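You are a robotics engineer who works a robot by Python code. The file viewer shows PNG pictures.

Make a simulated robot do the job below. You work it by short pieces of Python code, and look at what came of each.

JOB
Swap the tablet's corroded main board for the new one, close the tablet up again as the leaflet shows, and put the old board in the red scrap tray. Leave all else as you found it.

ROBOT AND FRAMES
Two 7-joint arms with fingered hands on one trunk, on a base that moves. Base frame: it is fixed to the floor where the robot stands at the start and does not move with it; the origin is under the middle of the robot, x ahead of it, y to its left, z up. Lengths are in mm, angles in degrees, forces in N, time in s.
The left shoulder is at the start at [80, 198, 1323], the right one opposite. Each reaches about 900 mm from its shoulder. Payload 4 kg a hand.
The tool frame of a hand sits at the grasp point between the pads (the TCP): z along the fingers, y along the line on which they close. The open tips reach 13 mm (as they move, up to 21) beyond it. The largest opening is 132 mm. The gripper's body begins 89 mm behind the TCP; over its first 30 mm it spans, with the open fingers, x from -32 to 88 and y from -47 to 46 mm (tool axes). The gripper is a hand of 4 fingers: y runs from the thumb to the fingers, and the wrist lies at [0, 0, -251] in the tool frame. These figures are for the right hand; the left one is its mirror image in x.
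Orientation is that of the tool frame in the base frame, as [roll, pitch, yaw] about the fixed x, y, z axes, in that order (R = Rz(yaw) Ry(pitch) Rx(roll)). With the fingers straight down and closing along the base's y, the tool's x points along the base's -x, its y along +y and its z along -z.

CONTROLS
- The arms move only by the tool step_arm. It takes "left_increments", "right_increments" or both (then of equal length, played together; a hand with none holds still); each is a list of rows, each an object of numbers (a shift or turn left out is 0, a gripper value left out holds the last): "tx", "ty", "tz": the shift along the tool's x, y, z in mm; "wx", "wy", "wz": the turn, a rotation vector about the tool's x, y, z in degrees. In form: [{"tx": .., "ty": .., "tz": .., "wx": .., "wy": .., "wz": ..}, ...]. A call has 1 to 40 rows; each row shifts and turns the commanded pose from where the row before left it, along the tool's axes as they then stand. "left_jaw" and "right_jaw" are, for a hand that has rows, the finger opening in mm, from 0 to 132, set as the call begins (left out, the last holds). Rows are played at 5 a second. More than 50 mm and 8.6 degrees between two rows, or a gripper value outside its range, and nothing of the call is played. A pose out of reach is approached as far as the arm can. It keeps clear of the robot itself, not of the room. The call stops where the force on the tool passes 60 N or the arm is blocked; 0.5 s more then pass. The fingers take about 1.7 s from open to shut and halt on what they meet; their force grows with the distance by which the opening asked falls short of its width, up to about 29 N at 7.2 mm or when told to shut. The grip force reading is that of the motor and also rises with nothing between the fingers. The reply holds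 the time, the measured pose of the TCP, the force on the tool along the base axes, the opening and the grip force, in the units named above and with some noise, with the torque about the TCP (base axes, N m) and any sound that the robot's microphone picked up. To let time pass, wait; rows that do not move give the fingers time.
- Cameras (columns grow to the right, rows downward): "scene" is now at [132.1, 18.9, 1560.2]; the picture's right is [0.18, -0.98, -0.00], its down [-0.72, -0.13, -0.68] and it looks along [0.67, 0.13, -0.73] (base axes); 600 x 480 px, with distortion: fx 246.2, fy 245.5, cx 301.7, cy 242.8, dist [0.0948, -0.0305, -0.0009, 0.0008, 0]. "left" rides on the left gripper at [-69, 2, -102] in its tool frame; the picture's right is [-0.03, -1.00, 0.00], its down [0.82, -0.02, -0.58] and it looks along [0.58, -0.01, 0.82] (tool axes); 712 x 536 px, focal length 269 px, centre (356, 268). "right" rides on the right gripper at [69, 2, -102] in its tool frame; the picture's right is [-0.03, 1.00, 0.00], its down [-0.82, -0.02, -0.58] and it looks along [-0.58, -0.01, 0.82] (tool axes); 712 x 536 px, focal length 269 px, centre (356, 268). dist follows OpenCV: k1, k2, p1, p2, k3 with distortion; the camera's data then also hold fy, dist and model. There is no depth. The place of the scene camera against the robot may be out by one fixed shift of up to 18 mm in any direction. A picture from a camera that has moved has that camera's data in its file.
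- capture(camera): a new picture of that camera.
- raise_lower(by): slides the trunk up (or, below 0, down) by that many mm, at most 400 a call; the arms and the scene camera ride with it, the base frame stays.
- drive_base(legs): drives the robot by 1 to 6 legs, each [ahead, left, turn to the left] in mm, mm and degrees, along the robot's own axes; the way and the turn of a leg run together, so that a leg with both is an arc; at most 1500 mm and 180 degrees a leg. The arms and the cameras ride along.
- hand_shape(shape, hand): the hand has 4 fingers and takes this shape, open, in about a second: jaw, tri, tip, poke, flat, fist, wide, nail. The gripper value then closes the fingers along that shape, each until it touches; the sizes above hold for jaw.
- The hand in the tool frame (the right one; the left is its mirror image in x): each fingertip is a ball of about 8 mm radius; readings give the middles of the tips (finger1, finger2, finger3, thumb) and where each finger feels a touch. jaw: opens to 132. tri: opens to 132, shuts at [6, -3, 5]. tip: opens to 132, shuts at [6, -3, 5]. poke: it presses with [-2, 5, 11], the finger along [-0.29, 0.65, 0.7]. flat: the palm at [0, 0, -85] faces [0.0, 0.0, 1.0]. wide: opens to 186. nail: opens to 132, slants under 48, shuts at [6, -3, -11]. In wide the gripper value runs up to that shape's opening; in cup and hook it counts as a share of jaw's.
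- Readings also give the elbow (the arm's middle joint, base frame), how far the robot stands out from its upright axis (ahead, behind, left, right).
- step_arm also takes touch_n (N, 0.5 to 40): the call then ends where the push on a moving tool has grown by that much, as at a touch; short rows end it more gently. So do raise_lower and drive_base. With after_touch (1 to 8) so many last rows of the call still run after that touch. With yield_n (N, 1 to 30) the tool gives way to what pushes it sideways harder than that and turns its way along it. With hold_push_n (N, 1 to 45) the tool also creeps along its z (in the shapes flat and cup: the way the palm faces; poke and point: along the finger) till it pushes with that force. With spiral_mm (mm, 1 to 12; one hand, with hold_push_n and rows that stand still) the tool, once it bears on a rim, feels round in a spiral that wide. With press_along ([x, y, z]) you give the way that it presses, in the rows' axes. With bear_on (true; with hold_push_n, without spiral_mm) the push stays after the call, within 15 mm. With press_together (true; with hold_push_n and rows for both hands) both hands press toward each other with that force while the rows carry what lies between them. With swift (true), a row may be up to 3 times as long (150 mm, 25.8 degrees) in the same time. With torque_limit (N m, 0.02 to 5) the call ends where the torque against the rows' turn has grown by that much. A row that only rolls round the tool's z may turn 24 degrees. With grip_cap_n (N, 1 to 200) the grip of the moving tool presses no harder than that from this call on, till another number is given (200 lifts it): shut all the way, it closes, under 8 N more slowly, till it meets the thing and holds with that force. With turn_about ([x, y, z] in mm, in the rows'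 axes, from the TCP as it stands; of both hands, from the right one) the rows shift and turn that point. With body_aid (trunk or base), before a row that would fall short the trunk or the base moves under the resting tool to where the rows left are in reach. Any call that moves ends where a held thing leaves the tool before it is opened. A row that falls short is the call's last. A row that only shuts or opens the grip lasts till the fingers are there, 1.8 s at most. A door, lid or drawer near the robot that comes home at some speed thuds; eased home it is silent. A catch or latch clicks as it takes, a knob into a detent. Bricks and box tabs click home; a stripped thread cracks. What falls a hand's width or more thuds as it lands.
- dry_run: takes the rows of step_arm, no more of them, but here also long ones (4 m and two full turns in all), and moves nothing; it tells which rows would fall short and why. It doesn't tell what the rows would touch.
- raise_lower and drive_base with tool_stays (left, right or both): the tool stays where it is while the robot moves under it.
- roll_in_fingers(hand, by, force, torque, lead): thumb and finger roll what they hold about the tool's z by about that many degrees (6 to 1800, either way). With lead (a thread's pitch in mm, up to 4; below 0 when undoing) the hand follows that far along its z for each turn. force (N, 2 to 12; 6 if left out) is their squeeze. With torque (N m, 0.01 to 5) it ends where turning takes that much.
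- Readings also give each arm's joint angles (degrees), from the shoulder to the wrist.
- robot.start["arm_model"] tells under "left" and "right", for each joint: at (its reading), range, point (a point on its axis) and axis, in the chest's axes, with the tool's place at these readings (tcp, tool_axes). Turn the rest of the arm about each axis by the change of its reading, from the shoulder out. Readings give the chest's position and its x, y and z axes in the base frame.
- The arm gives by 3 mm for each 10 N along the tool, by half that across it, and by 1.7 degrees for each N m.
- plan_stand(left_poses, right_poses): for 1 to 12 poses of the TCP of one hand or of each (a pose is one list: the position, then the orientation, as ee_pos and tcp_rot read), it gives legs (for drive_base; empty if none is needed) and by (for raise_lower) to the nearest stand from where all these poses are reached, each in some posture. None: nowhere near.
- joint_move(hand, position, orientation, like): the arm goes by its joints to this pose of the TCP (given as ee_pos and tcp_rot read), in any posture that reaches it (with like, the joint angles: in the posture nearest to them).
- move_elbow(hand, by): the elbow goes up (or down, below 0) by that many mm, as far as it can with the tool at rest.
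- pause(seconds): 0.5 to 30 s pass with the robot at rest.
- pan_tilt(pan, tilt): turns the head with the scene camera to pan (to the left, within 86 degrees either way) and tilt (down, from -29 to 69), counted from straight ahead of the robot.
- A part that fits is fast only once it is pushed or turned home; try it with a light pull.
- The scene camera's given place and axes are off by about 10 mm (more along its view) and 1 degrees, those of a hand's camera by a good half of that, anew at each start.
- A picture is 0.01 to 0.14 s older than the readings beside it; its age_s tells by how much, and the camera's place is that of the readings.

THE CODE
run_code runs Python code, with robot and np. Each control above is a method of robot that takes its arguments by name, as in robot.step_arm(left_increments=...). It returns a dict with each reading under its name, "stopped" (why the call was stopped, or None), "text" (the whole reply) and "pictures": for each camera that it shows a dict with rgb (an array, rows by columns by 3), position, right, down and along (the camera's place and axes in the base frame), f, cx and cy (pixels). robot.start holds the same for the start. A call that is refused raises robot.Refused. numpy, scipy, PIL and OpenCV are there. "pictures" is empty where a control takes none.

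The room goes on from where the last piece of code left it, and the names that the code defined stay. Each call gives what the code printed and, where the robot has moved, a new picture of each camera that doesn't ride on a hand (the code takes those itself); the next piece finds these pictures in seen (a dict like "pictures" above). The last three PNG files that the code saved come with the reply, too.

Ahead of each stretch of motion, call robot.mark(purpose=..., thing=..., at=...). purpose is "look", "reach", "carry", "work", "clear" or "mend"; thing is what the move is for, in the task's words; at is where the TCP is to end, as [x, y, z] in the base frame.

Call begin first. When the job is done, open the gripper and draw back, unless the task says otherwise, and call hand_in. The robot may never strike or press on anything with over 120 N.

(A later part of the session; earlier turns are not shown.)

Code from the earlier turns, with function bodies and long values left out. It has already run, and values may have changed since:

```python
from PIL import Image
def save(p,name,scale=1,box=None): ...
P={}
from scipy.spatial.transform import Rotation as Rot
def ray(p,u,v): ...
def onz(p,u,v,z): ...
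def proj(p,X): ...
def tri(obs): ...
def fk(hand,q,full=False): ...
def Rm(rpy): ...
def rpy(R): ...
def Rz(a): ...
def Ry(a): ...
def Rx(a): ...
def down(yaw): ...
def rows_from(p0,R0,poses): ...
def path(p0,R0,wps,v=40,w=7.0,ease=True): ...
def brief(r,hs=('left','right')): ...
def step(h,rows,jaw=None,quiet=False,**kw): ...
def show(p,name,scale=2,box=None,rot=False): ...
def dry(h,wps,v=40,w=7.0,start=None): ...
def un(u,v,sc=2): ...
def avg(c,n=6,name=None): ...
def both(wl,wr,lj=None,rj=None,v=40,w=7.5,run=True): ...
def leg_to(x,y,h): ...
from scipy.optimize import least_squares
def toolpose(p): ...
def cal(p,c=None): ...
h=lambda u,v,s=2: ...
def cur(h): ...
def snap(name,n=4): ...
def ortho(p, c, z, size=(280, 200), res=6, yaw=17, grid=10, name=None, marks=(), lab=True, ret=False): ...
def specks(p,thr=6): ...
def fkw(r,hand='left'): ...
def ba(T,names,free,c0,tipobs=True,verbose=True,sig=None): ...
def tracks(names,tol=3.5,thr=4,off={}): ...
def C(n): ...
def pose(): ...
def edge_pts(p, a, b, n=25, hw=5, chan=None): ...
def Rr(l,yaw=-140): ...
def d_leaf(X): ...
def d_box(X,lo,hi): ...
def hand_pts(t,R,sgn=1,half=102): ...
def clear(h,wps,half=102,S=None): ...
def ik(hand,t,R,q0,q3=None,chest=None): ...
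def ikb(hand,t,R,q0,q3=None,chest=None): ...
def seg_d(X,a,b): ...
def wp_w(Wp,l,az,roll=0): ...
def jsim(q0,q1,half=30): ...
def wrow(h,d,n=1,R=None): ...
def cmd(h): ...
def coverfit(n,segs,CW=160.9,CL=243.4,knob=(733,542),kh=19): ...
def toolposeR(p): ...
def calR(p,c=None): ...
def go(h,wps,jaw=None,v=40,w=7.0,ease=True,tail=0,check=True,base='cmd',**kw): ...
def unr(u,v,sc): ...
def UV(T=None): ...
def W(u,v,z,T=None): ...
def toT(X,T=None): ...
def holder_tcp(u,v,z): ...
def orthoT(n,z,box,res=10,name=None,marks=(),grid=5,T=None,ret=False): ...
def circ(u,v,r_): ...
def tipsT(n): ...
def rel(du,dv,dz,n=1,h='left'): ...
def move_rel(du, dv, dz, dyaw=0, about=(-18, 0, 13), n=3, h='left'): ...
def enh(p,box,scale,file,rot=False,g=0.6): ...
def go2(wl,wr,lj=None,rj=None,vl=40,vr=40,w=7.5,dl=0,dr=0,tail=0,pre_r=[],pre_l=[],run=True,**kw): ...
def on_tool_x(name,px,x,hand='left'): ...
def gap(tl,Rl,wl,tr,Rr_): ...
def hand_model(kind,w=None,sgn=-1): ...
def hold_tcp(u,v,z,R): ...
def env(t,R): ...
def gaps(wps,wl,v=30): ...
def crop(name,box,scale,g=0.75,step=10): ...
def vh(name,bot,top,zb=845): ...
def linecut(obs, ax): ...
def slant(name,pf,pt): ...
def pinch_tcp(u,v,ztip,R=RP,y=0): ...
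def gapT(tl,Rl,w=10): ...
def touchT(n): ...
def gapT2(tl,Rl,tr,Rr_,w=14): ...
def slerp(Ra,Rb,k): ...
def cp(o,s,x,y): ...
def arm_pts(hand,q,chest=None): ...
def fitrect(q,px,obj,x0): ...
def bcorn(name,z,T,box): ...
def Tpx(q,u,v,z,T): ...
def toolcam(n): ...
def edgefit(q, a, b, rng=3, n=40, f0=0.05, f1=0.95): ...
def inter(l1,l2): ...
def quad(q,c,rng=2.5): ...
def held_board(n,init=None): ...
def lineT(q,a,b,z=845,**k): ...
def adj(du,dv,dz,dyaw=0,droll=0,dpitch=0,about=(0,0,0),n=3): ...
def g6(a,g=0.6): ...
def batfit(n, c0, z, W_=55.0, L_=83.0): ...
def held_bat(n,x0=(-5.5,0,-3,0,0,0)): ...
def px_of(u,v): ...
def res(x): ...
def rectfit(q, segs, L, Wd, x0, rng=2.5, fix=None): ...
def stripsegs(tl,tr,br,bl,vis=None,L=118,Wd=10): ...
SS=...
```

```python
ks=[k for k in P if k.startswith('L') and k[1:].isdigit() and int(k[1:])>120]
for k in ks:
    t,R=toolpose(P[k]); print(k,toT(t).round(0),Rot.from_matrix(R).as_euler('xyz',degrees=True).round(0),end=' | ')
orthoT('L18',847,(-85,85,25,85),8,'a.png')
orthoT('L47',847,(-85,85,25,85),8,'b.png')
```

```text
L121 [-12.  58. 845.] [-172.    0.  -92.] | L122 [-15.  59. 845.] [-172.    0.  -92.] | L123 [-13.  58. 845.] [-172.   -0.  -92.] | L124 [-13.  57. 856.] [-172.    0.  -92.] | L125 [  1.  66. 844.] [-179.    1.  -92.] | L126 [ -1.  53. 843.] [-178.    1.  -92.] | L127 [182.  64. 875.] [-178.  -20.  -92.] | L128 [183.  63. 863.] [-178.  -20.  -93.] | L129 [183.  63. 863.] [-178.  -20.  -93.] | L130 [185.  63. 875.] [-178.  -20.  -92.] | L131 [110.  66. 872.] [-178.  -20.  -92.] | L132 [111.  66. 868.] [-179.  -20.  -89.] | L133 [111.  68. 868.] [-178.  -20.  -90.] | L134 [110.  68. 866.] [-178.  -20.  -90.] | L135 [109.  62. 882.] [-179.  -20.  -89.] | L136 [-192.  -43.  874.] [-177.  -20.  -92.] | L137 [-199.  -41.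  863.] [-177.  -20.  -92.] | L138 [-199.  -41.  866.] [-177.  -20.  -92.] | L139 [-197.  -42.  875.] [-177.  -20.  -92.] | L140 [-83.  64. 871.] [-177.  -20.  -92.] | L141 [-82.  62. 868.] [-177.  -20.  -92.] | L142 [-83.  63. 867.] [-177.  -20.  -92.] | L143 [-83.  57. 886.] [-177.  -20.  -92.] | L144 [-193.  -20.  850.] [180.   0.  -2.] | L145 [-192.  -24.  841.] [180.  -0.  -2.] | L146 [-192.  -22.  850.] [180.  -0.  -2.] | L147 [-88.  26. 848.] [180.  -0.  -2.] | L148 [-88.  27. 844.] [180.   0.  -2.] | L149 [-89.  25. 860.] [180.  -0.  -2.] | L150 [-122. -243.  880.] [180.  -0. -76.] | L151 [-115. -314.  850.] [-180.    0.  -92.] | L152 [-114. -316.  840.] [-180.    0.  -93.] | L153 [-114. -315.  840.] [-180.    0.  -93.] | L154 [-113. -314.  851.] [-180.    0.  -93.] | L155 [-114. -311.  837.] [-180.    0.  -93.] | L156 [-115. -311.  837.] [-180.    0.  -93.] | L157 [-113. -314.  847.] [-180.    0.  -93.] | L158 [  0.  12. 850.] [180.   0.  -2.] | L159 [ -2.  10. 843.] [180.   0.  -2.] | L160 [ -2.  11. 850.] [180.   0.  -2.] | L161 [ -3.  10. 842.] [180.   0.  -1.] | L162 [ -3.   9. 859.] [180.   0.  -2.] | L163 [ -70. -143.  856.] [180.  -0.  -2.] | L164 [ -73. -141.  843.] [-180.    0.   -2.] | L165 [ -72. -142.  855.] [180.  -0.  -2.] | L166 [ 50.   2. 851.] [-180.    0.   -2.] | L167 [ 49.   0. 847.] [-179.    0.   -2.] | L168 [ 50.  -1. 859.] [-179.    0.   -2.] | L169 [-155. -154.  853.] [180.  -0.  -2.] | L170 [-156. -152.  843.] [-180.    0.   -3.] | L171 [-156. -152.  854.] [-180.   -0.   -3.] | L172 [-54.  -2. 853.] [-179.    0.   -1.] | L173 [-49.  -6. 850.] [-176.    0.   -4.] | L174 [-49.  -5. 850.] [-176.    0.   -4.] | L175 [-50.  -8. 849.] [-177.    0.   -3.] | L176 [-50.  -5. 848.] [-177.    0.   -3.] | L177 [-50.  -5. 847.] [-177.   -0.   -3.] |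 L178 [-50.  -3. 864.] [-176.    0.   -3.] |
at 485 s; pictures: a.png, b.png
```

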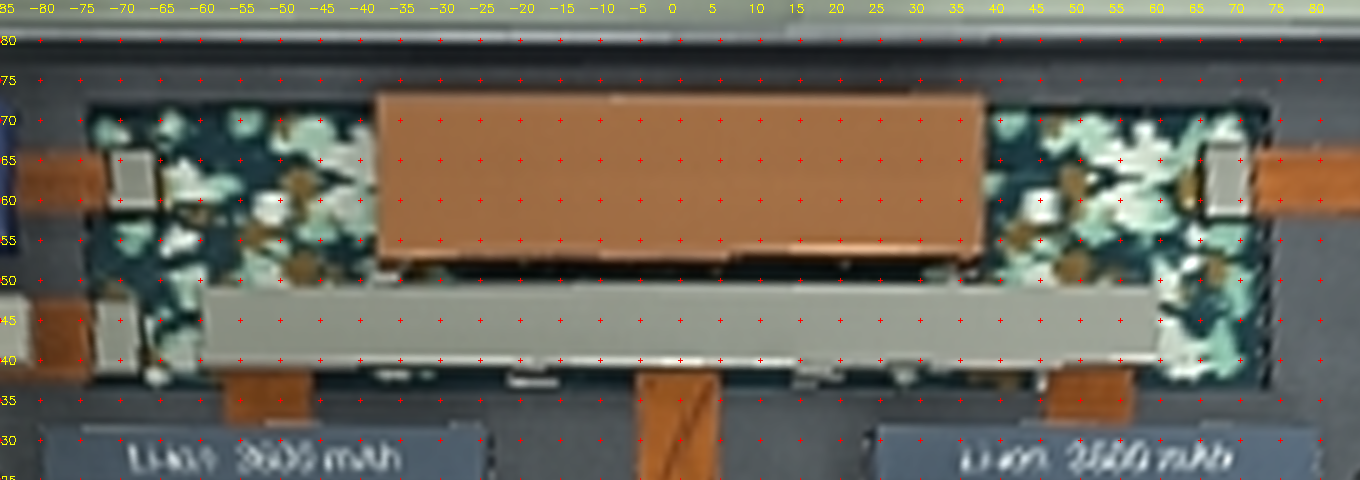

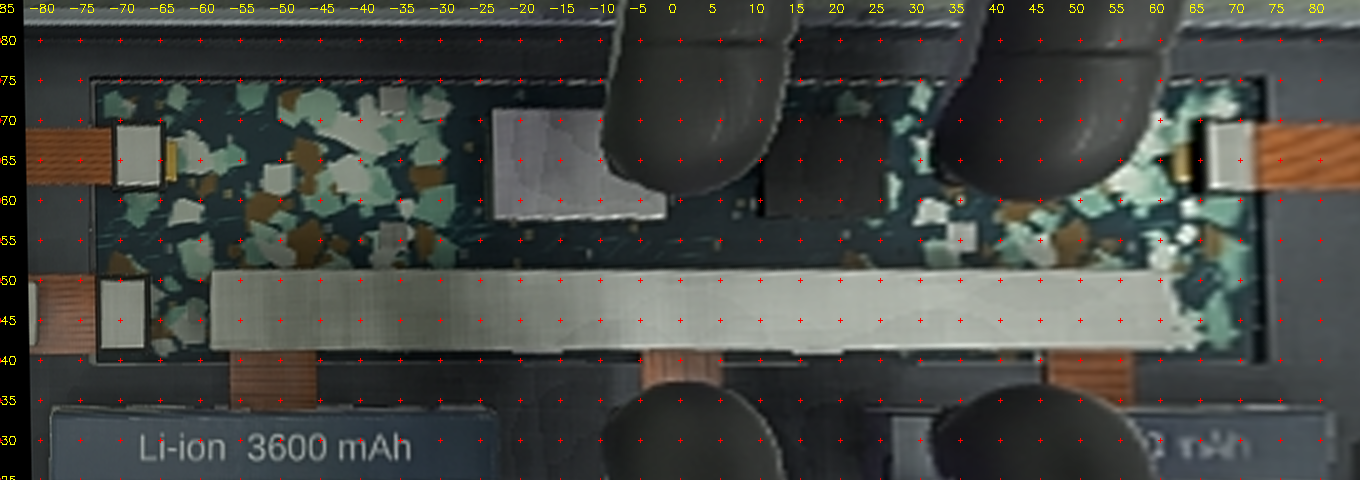

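```python
Rs=Rm([180,1.3,-92.3])
robot.mark(purpose='reach',thing='grey strip',at=[573.5,113,840])
wps=[(np.array([825,24,888.]),Rm([-178,0.2,-10])),(np.array([610,108,882.]),Rm([180,1.2,-85])),(np.array([573.5,113.2,850.]),Rs)]
print(dry('left',wps,v=32,w=7))
r=go('left',wps,jaw=17,v=32,w=7,tail=2)
p=snap('L179'); show(p,'a.png',2)
```

```text
(16, 'every row is in reach')
left pos [573.4, 111.6, 849.1] rot [-179.8, 1.2, -91.7] F [0.6, 0.0, 0.5] T [0.02, 0.02, 0.0] w 17.0 gf 0.2 q [58.7, -46.1, 42.4, 104.7, 135.2, 124.9, -66.6] elbow [283.6, -2.8, 1077.3]
t 489.3 stopped None ["left joints allow a turn about the tool's z of: [110.0, -240.0]"]
at 489 s; pictures: scene, a.png
```

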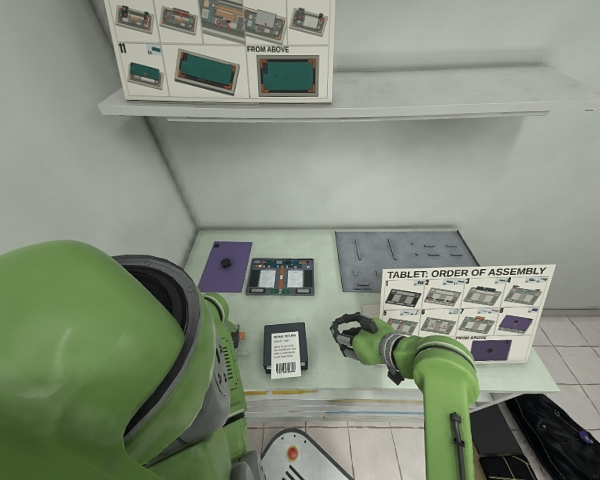

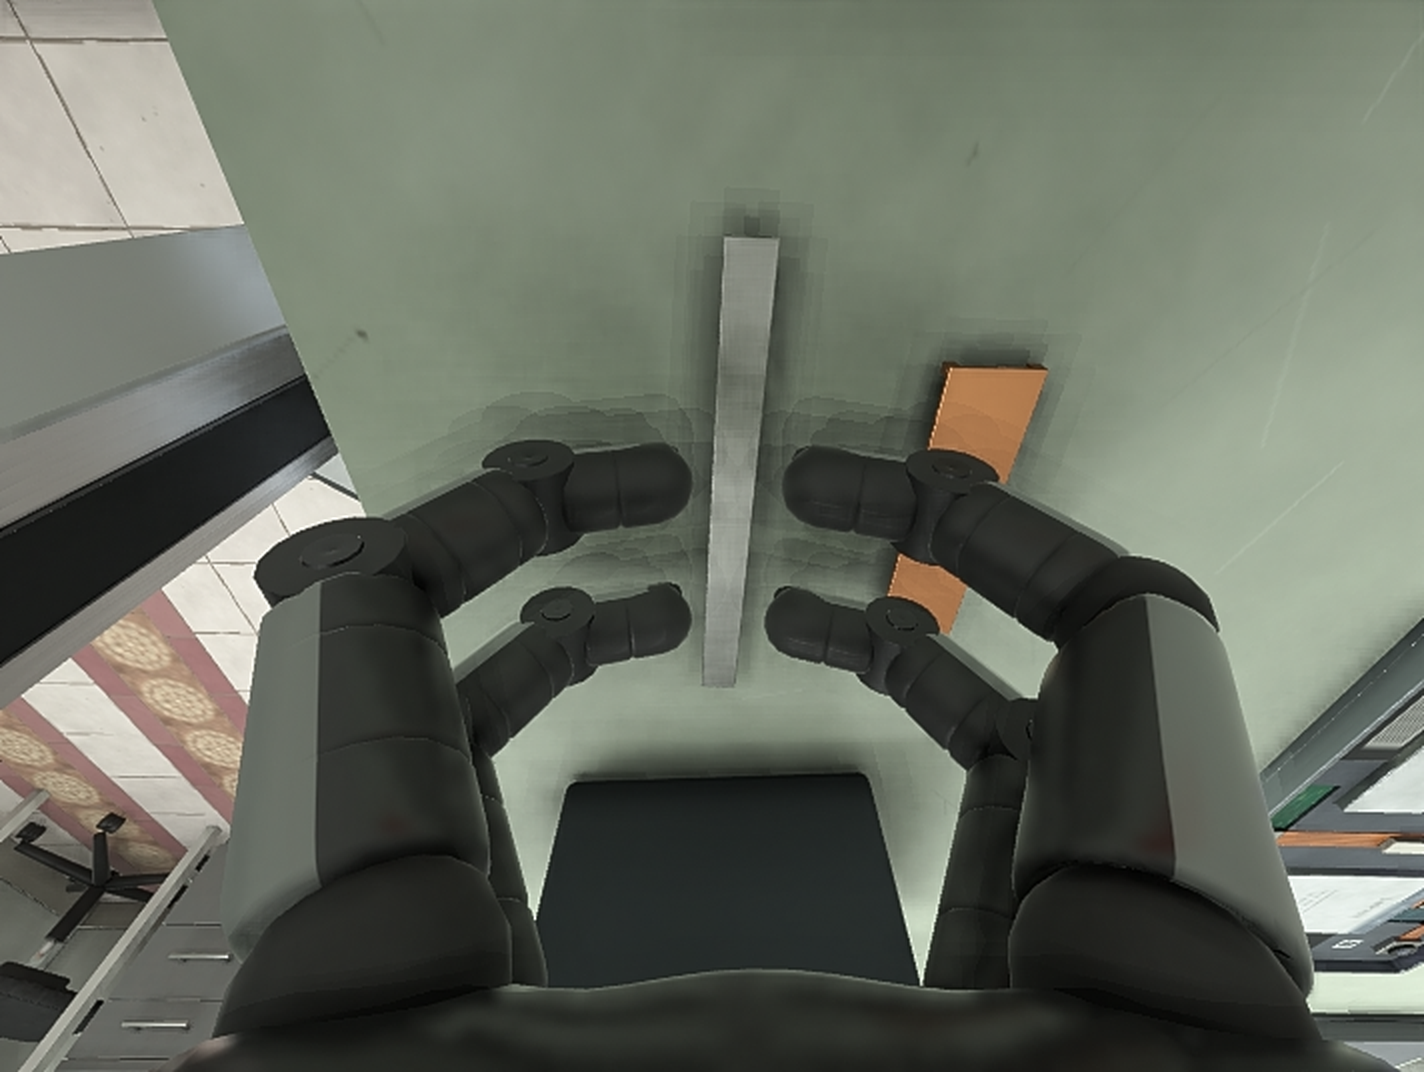

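```python
SS['L179']=stripsegs((725,237),(778,238),(735,686),(703,686))
def stripfit(n,pitch=None,wp=3):
    t,R=toolpose(P[n]); e=Rot.from_matrix(R).as_euler('xyz',degrees=True)
    pt=(e[1]+1.4) if pitch is None else pitch
    x,er=rectfit(toolcam(n),SS[n],118,10,[0,0,0,0,0,0],fix=lambda x:[0.3*x[3],wp*(x[4]-pt)])
    print(n,'tool',t,e,'strip in tool',x,round(er,2),'world',t+R@x[:3]); return x
for n in ['L55','L56','L52','L54','L47','L179']: stripfit(n)
stripfit('L179',wp=0); print(P['L179']['tips'])
```

```text
L55 tool [572.71 121.68 839.4 ] [179.73   1.43 -92.5 ] strip in tool [ 8.62  0.32 -2.28 -0.36  2.83  0.45] 0.66 world [572.02 113.03 841.47]
L56 tool [573.28 122.7  846.11] [179.79   1.33 -92.43] strip in tool [ 9.64 -0.71  4.61 -0.21  2.73  0.31] 0.24 world [573.56 113.15 841.28]
L52 tool [889.32 -27.69 842.8 ] [179.98   1.35 -92.52] strip in tool [ 8.53  0.66 -3.68 -2.95  2.75 -0.61] 1.19 world [888.29 -36.27 846.28]
L54 tool [888.7  -25.95 856.42] [179.64   1.41 -92.45] strip in tool [ 8.33  0.17 -2.45 -0.24  2.8   0.2 ] 0.19 world [888.19 -34.33 858.67]
L47 tool [890.03 -44.96 855.51] [179.71   0.24 -92.62] strip in tool [-7.91  1.08  7.02 -2.82  1.64 -0.41] 1.44 world [889.28 -36.97 848.53]
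L179 tool [572.89 111.85 848.39] [-179.75    1.11  -91.74] strip in tool [ 0.08 -0.38  5.95 -0.21  2.51  1.06] 0.28 world [573.3  111.87 842.45]
L179 tool [572.89 111.85 848.39] [-179.75    1.11  -91.74] strip in tool [ 0.1  -0.39  6.09 -0.21  2.63  1.07] 0.28 world [573.31 111.85 842.31]
[[-17.6  15.8 -11.2]
 [ 18.2  15.9 -10.8]
 [ 18.2 -15.7 -10. ]
 [-18.7 -18.3 -10.8]]
at 489 s; pictures: none, as the robot has not moved
```

```python
rows=[dict(tz=4.3,ty=-0.3,wz=0.4),dict(tz=3.0,ty=-0.2,wz=0.3),dict(tz=1.3,ty=-0.1,wz=0.1),{}]
r=step('left',rows,touch_n=2.5)
p=snap('L180'); show(p,'a.png',2); print(p['tips'])
```

```text
left pos [574.0, 113.5, 840.2] rot [-179.9, 1.3, -92.7] F [0.6, 0.5, 0.4] T [0.01, 0.05, -0.02] w 17.0 gf 0.1 q [58.8, -45.0, 41.3, 103.6, 136.2, 123.2, -66.6] elbow [285.8, -0.8, 1077.5]
t 490.2 stopped None ["left joints allow a turn about the tool's z of: [110.0, -240.0]"]
[[-17.6  15.8 -11.2]
 [ 18.2  15.9 -10.8]
 [ 18.2 -15.7 -10. ]
 [-18.7 -18.3 -10.8]]
at 490 s; pictures: scene, a.png
```

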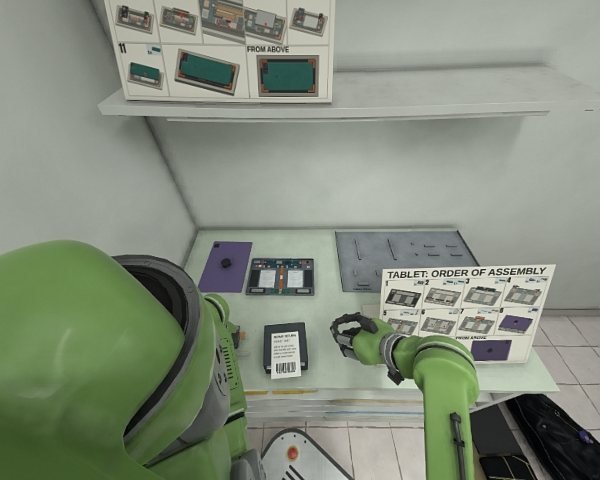

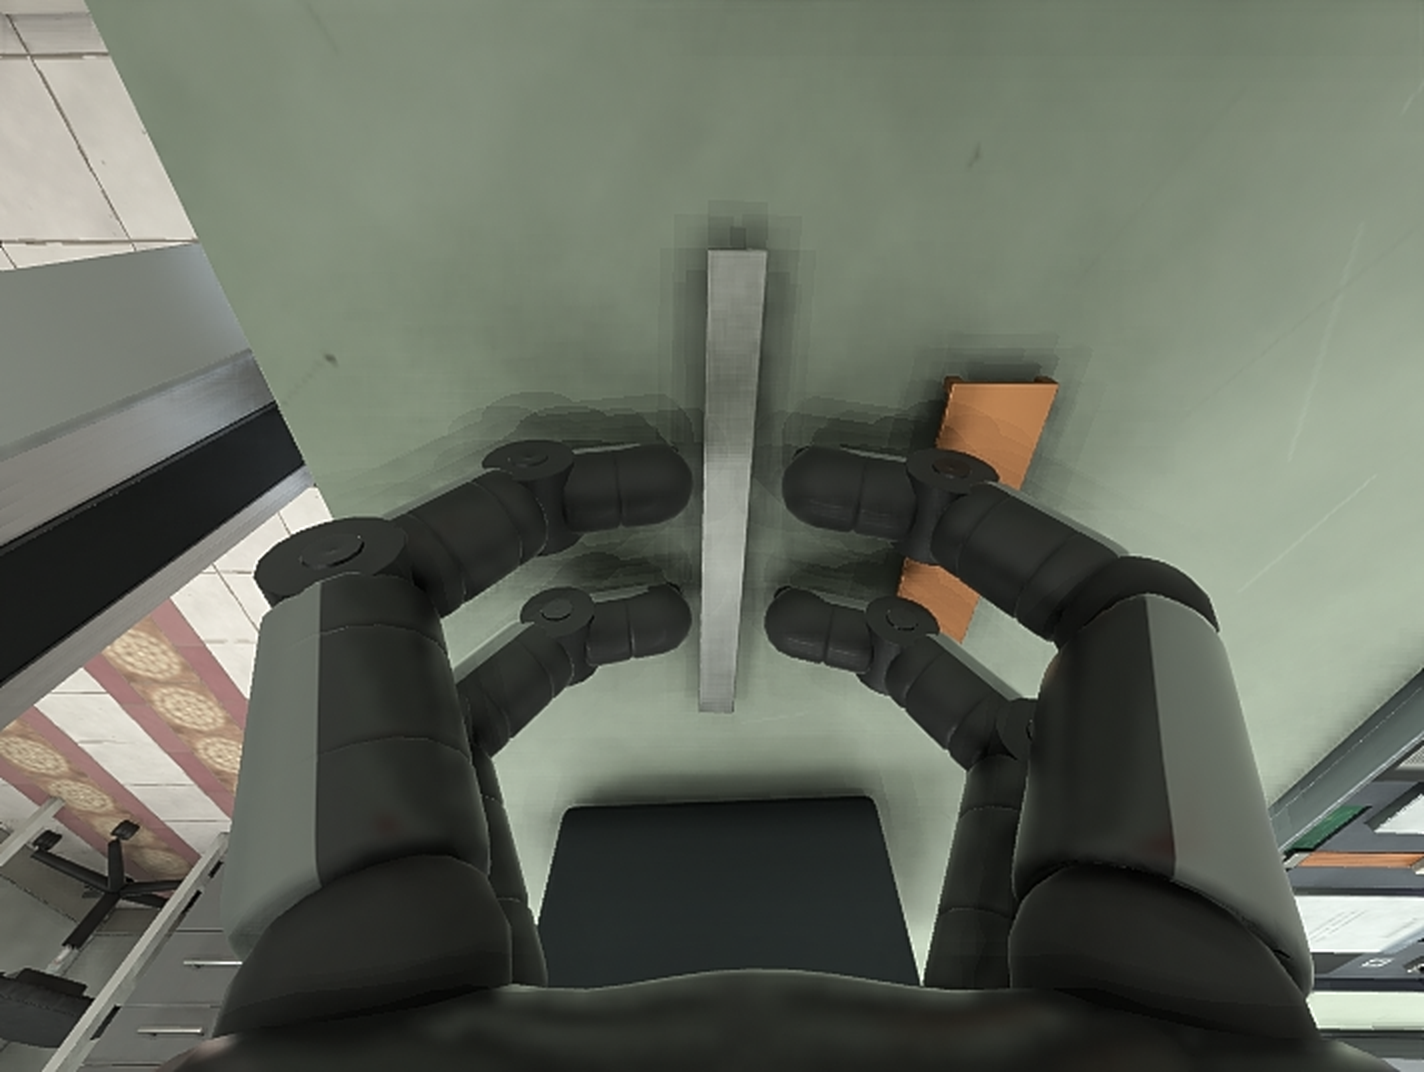

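```python
SS['L180']=stripsegs((708,250),(766,251),(733,711),(700,711))
stripfit('L180'); stripfit('L180',wp=0); stripfit('L55')
Image.fromarray(np.hstack([crop('L180',(325,205,415,335),7,0.55),crop('L55',(325,205,415,335),7,0.55)])).save('a.png')
```

```text
L180 tool [575.09 113.26 839.47] [-179.88    1.38  -92.76] strip in tool [ 1.17  1.28 -1.88  0.53  2.78  0.07] 0.26 world [573.75 112.11 841.32]
L180 tool [575.09 113.26 839.47] [-179.88    1.38  -92.76] strip in tool [ 1.21  1.27 -1.68  0.53  2.95  0.08] 0.26 world [573.76 112.07 841.12]
L55 tool [572.71 121.68 839.4 ] [179.73   1.43 -92.5 ] strip in tool [ 8.62  0.32 -2.28 -0.36  2.83  0.45] 0.66 world [572.02 113.03 841.47]
at 490 s; pictures: a.png
```

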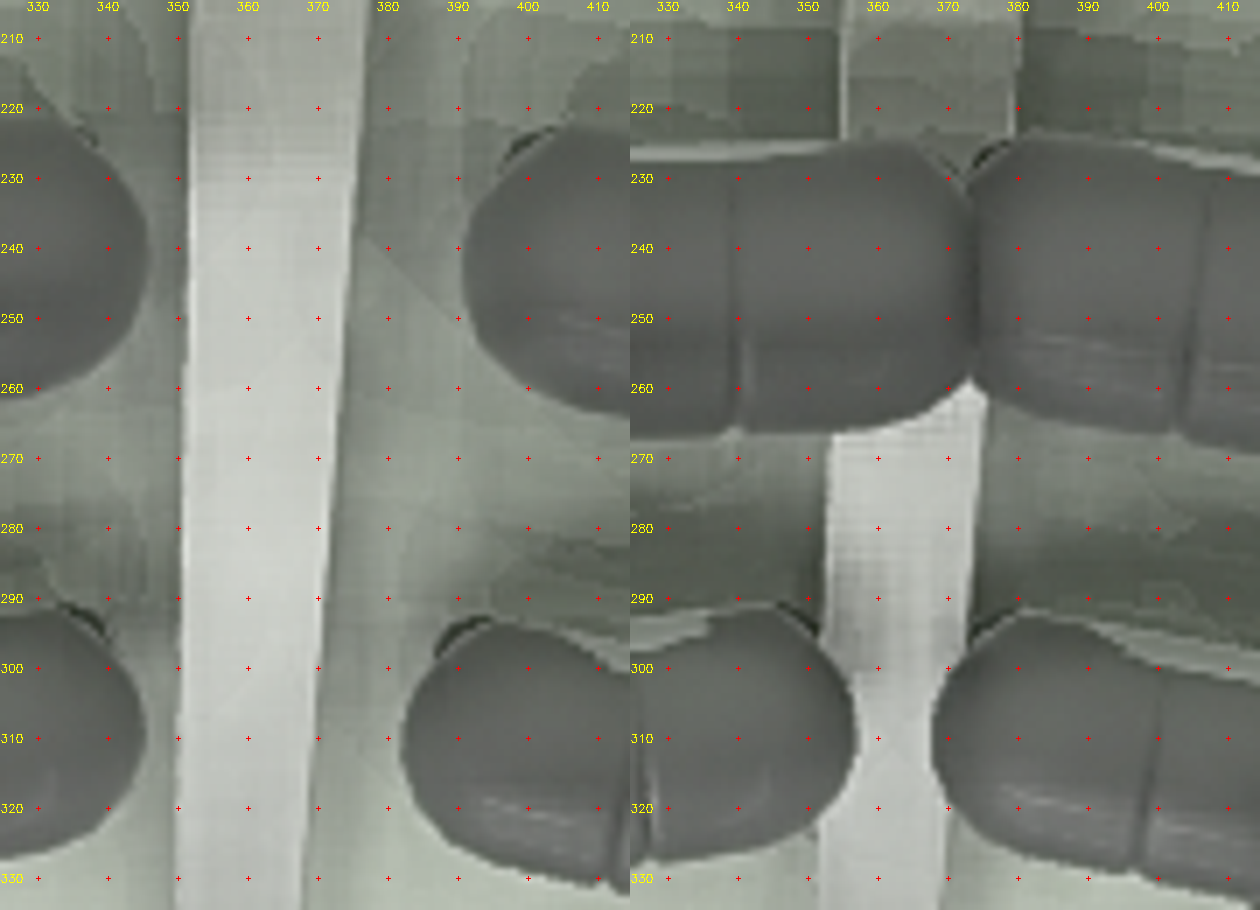

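```python
r=step('left',[dict(tz=1.1,ty=0.9,tx=0.6,wy=1.0),{}],touch_n=2.5)
r=step('left',[{},{},{}],jaw=0,grip_cap_n=11)
p=snap('L181'); show(p,'a.png',2); print(p['tips'], r.get('left_touch'))
```

```text
left pos [573.5, 112.0, 838.2] rot [-179.8, 0.5, -92.7] F [-0.6, 0.4, 0.8] T [0.01, -0.02, 0.0] w 17.0 gf 0.1 q [59.5, -44.9, 41.3, 103.3, 136.8, 123.4, -67.3] elbow [285.0, -6.2, 1074.2]
t 490.9 stopped None ["left joints allow a turn about the tool's z of: [110.0, -240.0]"]
left pos [573.4, 111.8, 838.6] rot [-179.8, 0.4, -92.8] F [0.3, -0.2, 1.1] T [-0.06, 0.01, -0.01] w 4.1 gf 11.4 q [59.5, -45.0, 41.3, 103.3, 136.8, 123.5, -67.4] elbow [285.0, -6.2, 1074.2]
t 492.5 stopped None ["left joints allow a turn about the tool's z of: [110.0, -240.0]"]
[[-18.   10.3 -10.5]
 [ 17.2   9.9  -9.5]
 [ 18.4 -10.5 -10.1]
 [-19.1 -11.5 -10.8]] [[-17.8, 4.7, -3.9], [19.3, 5.2, -3.6], [17.7, -4.7, -3.7], [-23.4, -6.3, -3.6]]
at 493 s; pictures: scene, a.png
```

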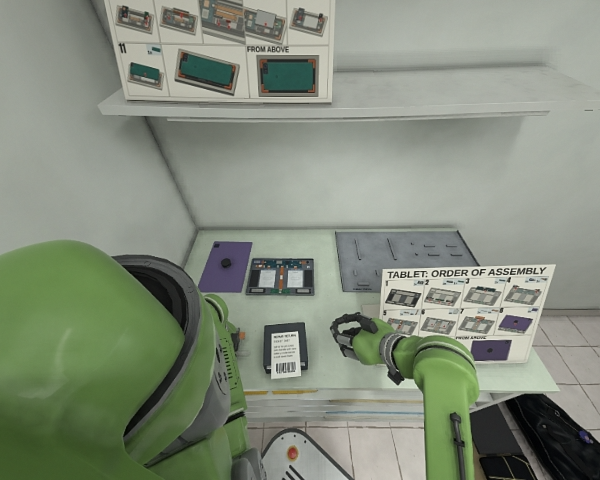

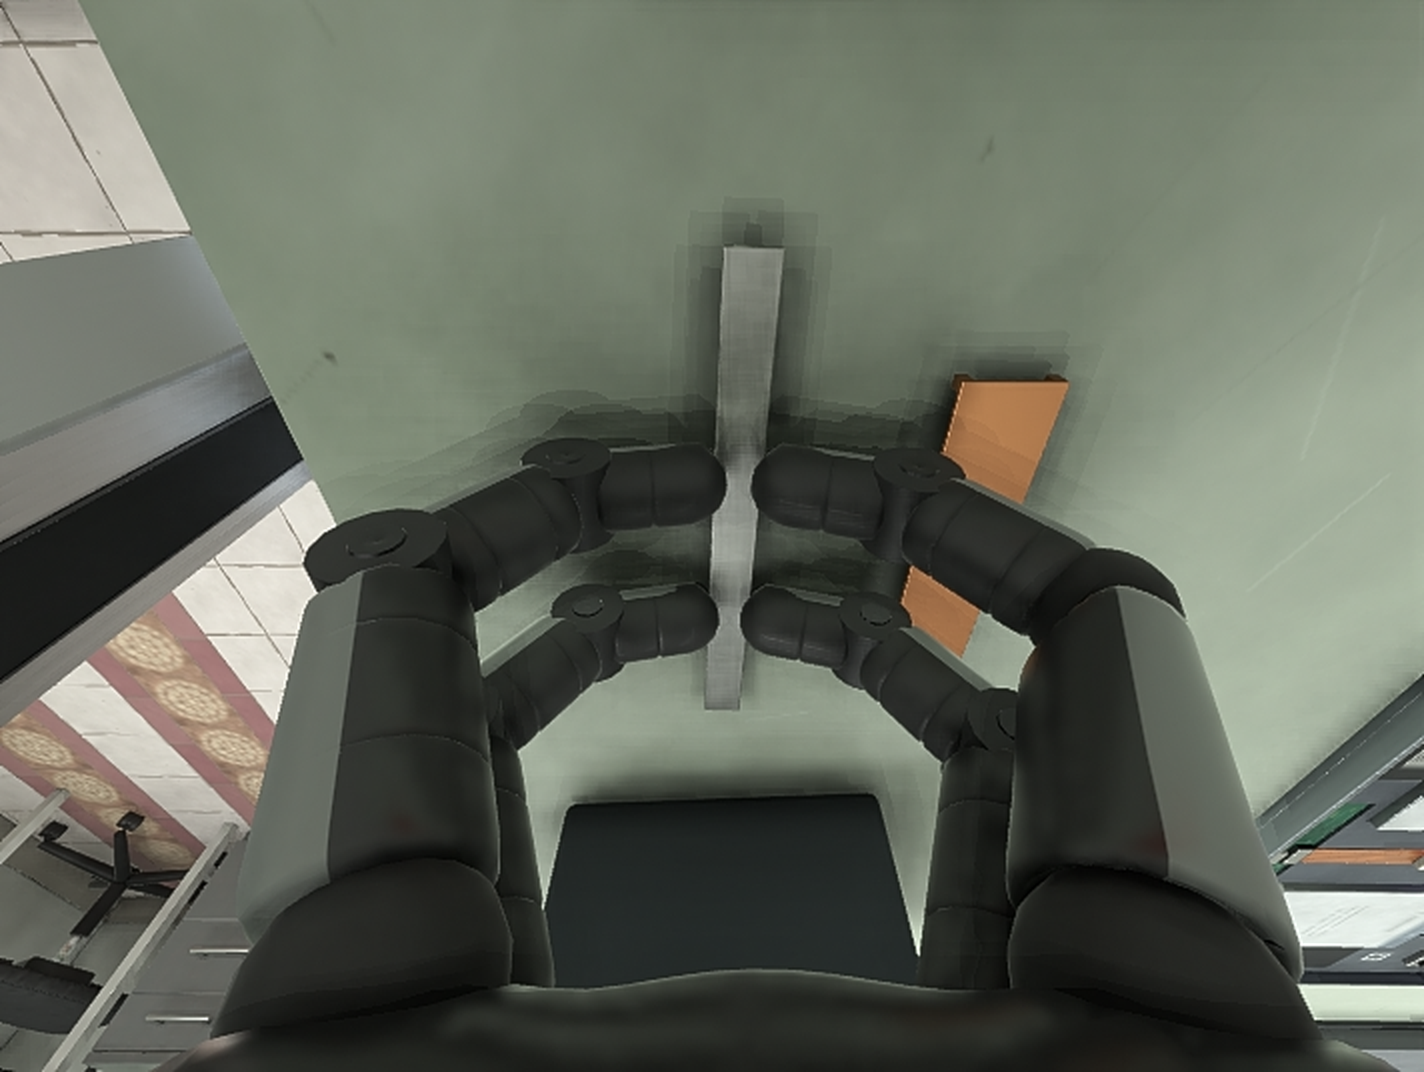

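```python
SS['L181']=stripsegs((724,247),(783,248),(739,709),(705,709),[(0,.40),(.88,1)])
x=stripfit('L181')
tgt=W(-1.8,47.5,851.5)
robot.mark(purpose='carry',thing='grey strip',at=W(-1.8,47.5,843).round(0).tolist())
r=step('left',wrow('left',[0,0,4])+wrow('left',[0,0,8]))
tp=np.array(r['left_fingertips']); print(tp, r.get('left_touch'))
if np.abs(tp[:,1]).min()>8:
    Rt=Rm([180,0.4,-91.85+x[5]-0.2]); p0=cmd('left')
    wps=[(p0+np.array([10,0,22.]),Rt),(tgt+np.array([-15,5,20.]),Rt),(tgt,Rt)]
    r=go('left',wps,v=28,tail=2)
p=snap('L182'); show(p,'a.png',2); print(p['tips'], r.get('left_touch'))
```

```text
L181 tool [573.64 112.74 839.5 ] [-179.88    0.42  -92.83] strip in tool [ 0.6  -0.9  -2.28 -0.14  1.82  0.43] 0.48 world [574.5  112.08 841.77]
left pos [572.8, 113.3, 850.8] rot [-179.8, 0.5, -92.8] F [0.4, 0.1, -0.7] T [0.02, -0.01, 0.01] w 4.1 gf 11.2 q [59.4, -46.0, 43.2, 104.2, 135.1, 126.1, -68.9] elbow [283.2, -1.7, 1076.9]
t 493.3 stopped None ["left joints allow a turn about the tool's z of: [110.0, -250.0]"]
[[-18.   10.3 -10.5]
 [ 17.2   9.9  -9.5]
 [ 18.4 -10.5 -10.1]
 [-19.1 -11.5 -10.8]] [[-18.2, 5.6, -4.2], [18.7, 5.0, -2.9], [18.4, -5.3, -3.1], [-22.9, -6.3, -4.6]]
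left pos [890.5, -34.2, 850.4] rot [-179.9, 0.0, -91.6] F [0.7, -1.0, -0.5] T [-0.03, -0.01, 0.01] w 3.4 gf 10.9 q [30.5, 23.5, 21.1, 50.1, 141.4, 116.0, -33.1] elbow [582.2, 5.0, 1115.5]
t 497.4 stopped None ["left joints allow a turn about the tool's z of: [140.0, -200.0]"]
[[-18.4   9.9  -9.9]
 [ 17.2   9.9  -9.5]
 [ 18.4 -10.5 -10.1]
 [-18.6  -9.3 -10.9]] [[-17.1, 4.2, -2.3], [19.7, 4.8, -3.1], [17.1, -5.7, -3.5], [-19.3, -5.8, -3.9]]
at 497 s; pictures: scene, a.png
```

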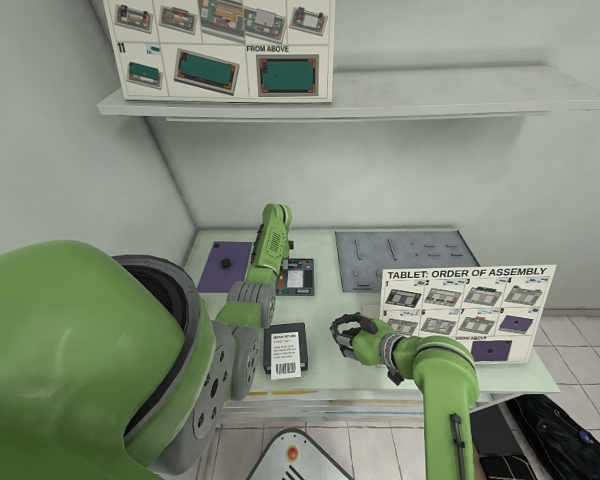

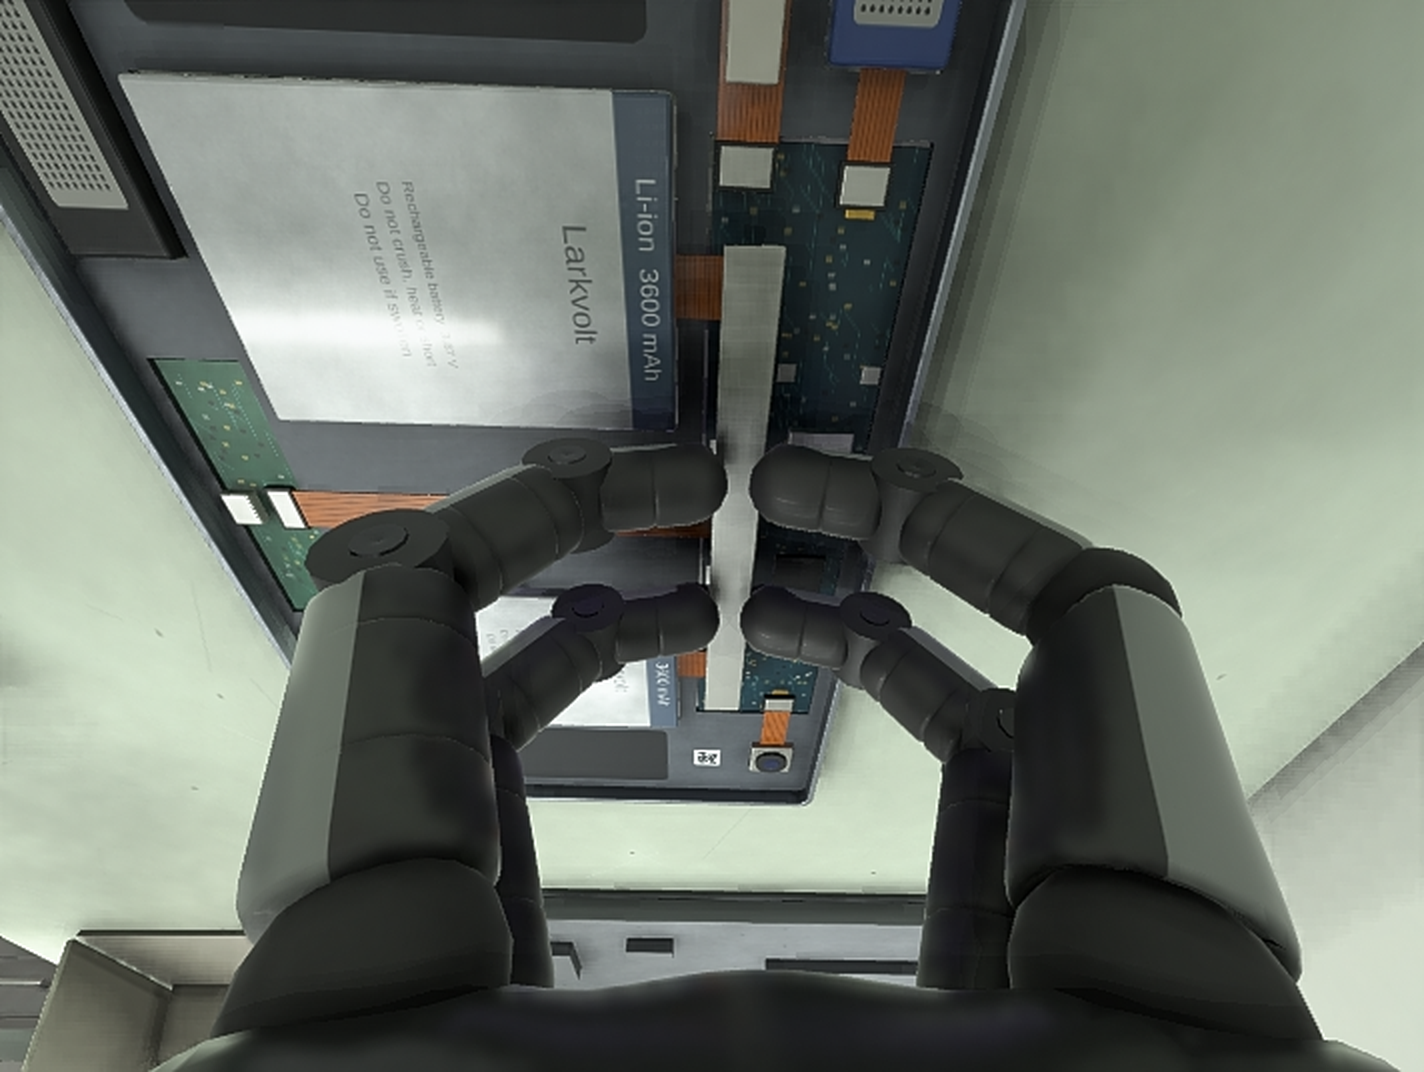

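```python
a=orthoT('L47',847,(-90,110,25,85),7,ret=False); b=orthoT('L182',847,(-90,110,25,85),7); c=orthoT('L52',847,(-90,110,25,85),7)
Image.fromarray(np.vstack([g6(a,.8),g6(b,.8),g6(c,.8)])).save('a.png')
SS['L182']=stripsegs((725,246),(785,247),(739,709),(705,709),[(0,.40),(.88,1)])
x=stripfit('L182')
```

```text
L182 tool [889.   -34.22 850.97] [-179.88   -0.05  -91.83] strip in tool [ 0.12 -0.9  -3.05 -0.38  1.34  0.57] 0.21 world [889.88 -34.36 854.02]
at 497 s; pictures: a.png
```

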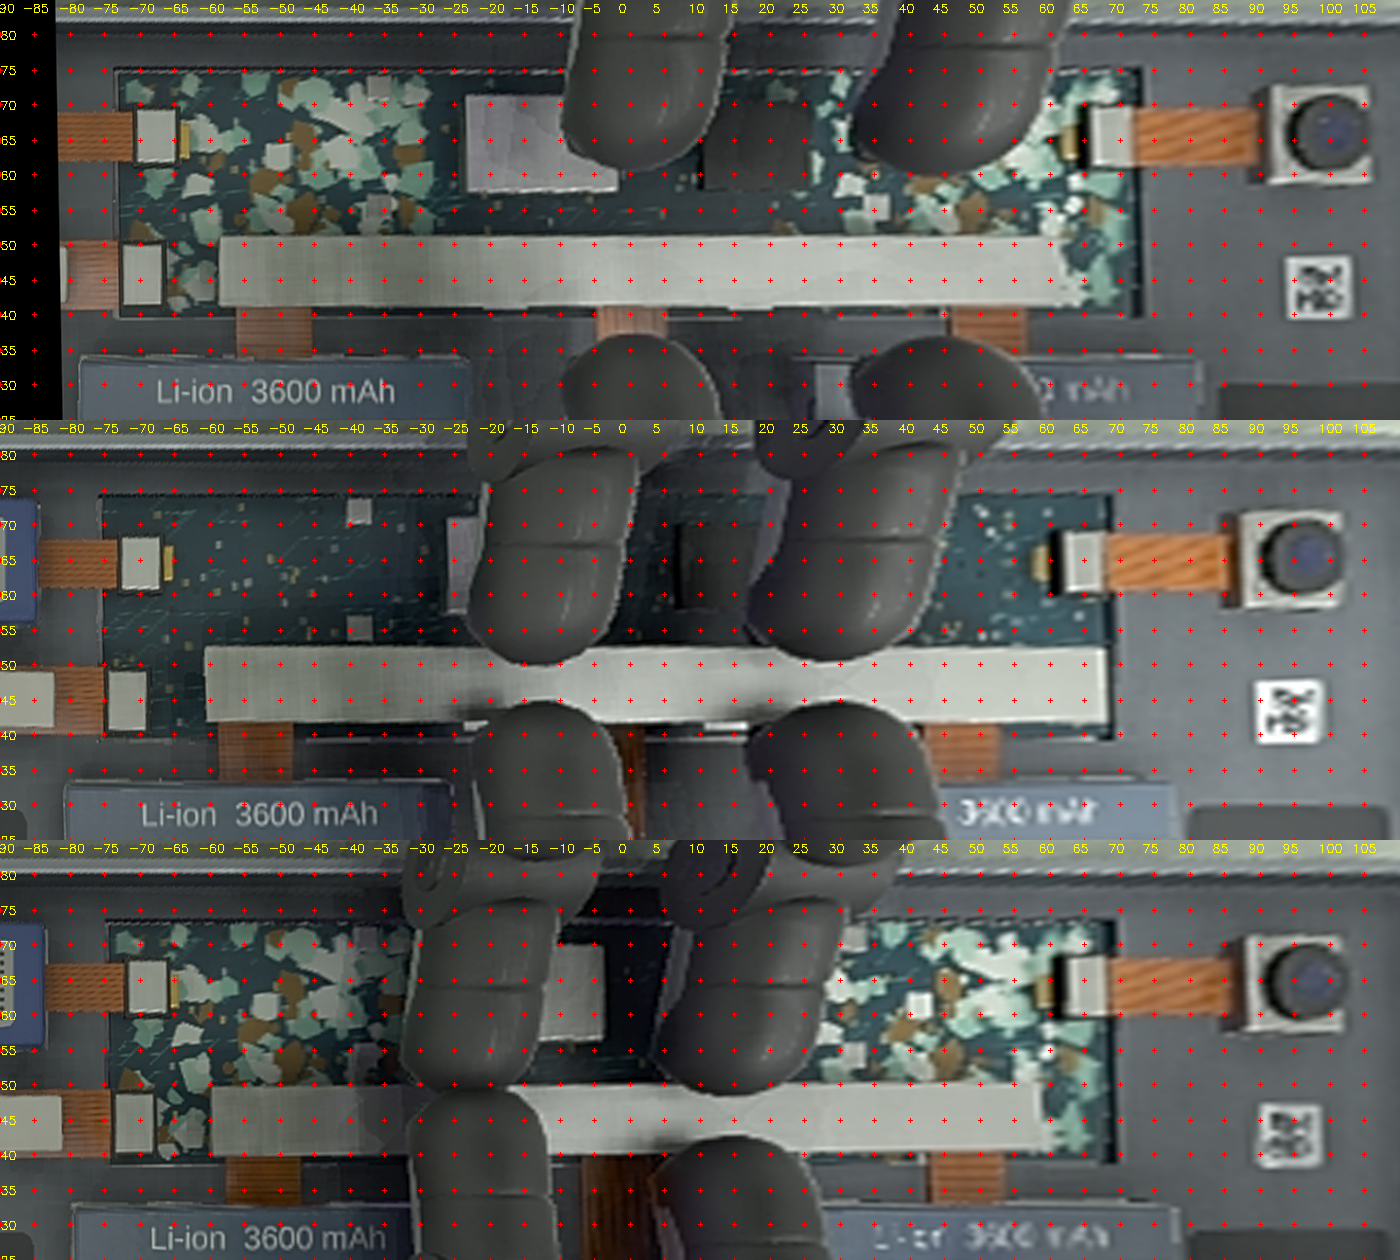

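```python
r=step('left',adj(1.3,-1.1,-4.5,dyaw=0.3,n=2)+[{}],touch_n=2.0)
p=snap('L183'); print(p['tips'], r.get('left_touch'))
SS['L183']=SS['L182']; x=stripfit('L183')
b=orthoT('L183',847,(-90,110,25,85),7); c=orthoT('L52',847,(-90,110,25,85),7)
Image.fromarray(np.vstack([g6(b,.8),g6(c,.8)])).save('a.png')
t,R=toolpose(P['L183']); print(toT(t+R@x[:3]))
```

```text
left pos [889.1, -35.1, 847.1] rot [-179.9, 0.0, -91.6] F [1.5, 0.6, 0.1] T [-0.02, 0.02, -0.02] w 3.4 gf 10.9 q [30.3, 23.7, 20.5, 49.9, 141.9, 115.0, -32.3] elbow [582.9, 1.2, 1115.3]
t 498.4 stopped None ["left joints allow a turn about the tool's z of: [140.0, -200.0]"]
[[-18.4   9.9  -9.9]
 [ 17.2   9.9  -9.5]
 [ 18.4 -10.5 -10.1]
 [-18.6  -9.3 -10.9]] [[-16.8, 4.7, -3.5], [20.6, 5.0, -2.7], [16.9, -4.8, -3.3], [-18.5, -5.8, -3.8]]
L183 tool [889.66 -34.65 846.42] [-179.92   -0.02  -91.81] strip in tool [ 0.11 -0.91 -3.06 -0.4   1.38  0.56] 0.21 world [890.55 -34.79 849.49]
[ -1.93  47.41 849.49]
at 498 s; pictures: scene, a.png
```

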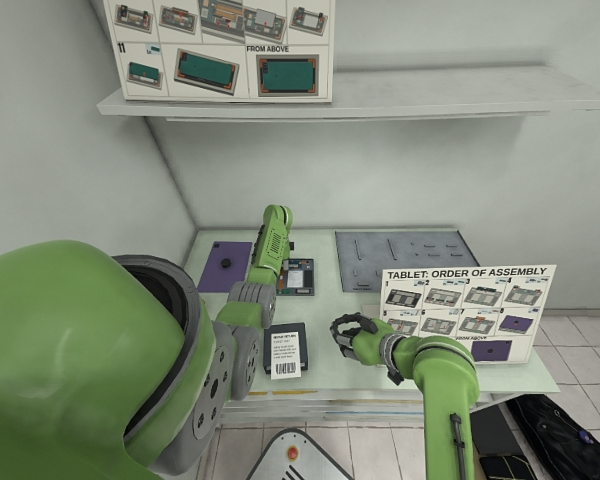

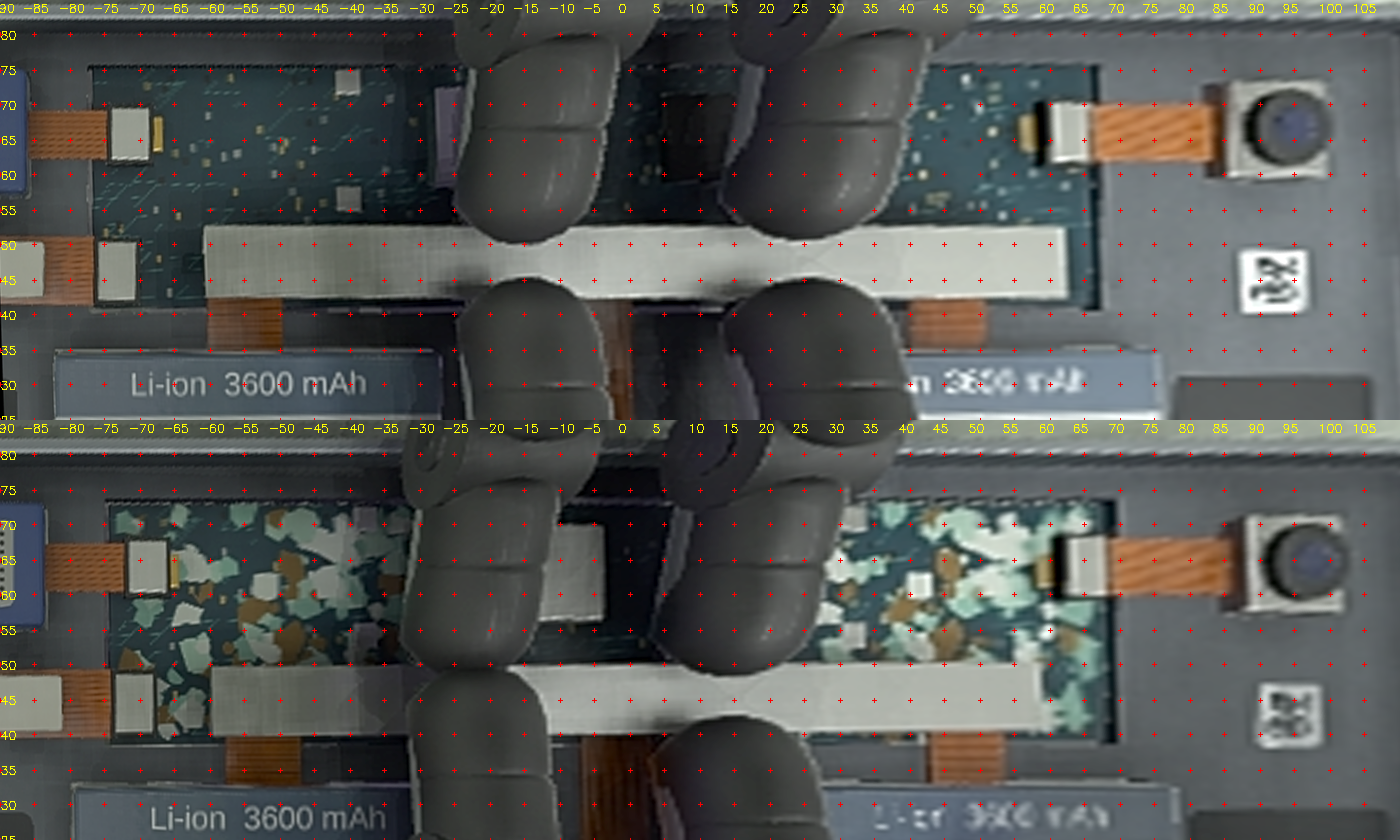

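```python
r=step('left',rel(-0.7,-0.2,-1.5)+rel(0,0,-4.5,3),touch_n=1.5)
p=snap('L184'); print(p['tips'], r.get('left_touch'))
SS['L184']=SS['L182']; x=stripfit('L184')
b=orthoT('L184',847,(-90,110,25,85),7); c=orthoT('L52',847,(-90,110,25,85),7)
Image.fromarray(np.vstack([g6(b,.8),g6(c,.8)])).save('a.png')
t,R=toolpose(P['L184']); print(toT(t+R@x[:3]))
```

```text
left pos [888.9, -35.1, 843.4] rot [-179.9, 0.1, -91.7] F [-0.7, -1.1, 0.4] T [0.03, -0.02, -0.02] w 3.4 gf 11.4 q [30.3, 23.8, 20.0, 49.6, 142.2, 114.2, -32.0] elbow [582.4, 5.7, 1114.3]
t 500.0 stopped stopped in row 4 (left hand): the force on the tool changed by as much as was asked; the commanded pose now lies on the row's line, as far along as the tool got ["left joints allow a turn about the tool's z of: [140.0, -200.0]", 'heard: snap', "stopped in row 4 (left hand): the force on the tool changed by as much as was asked; the commanded pose now lies on the row's line, as far along as the tool got"]
[[-18.4   9.9  -9.9]
 [ 17.2   9.9  -9.5]
 [ 18.4 -10.5 -10.1]
 [-18.6  -9.3 -10.9]] [[-16.9, 4.1, -3.1], [19.4, 5.0, -3.7], [16.7, -5.1, -3.7], [-18.2, -7.4, -4.4]]
L184 tool [888.96 -35.19 843.75] [-179.86    0.13  -91.81] strip in tool [ 0.16 -0.86 -2.85 -0.34  1.53  0.5 ] 0.22 world [889.81 -35.38 846.6 ]
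[ -1.31  46.69 846.6 ]
at 500 s; pictures: scene, a.png
```

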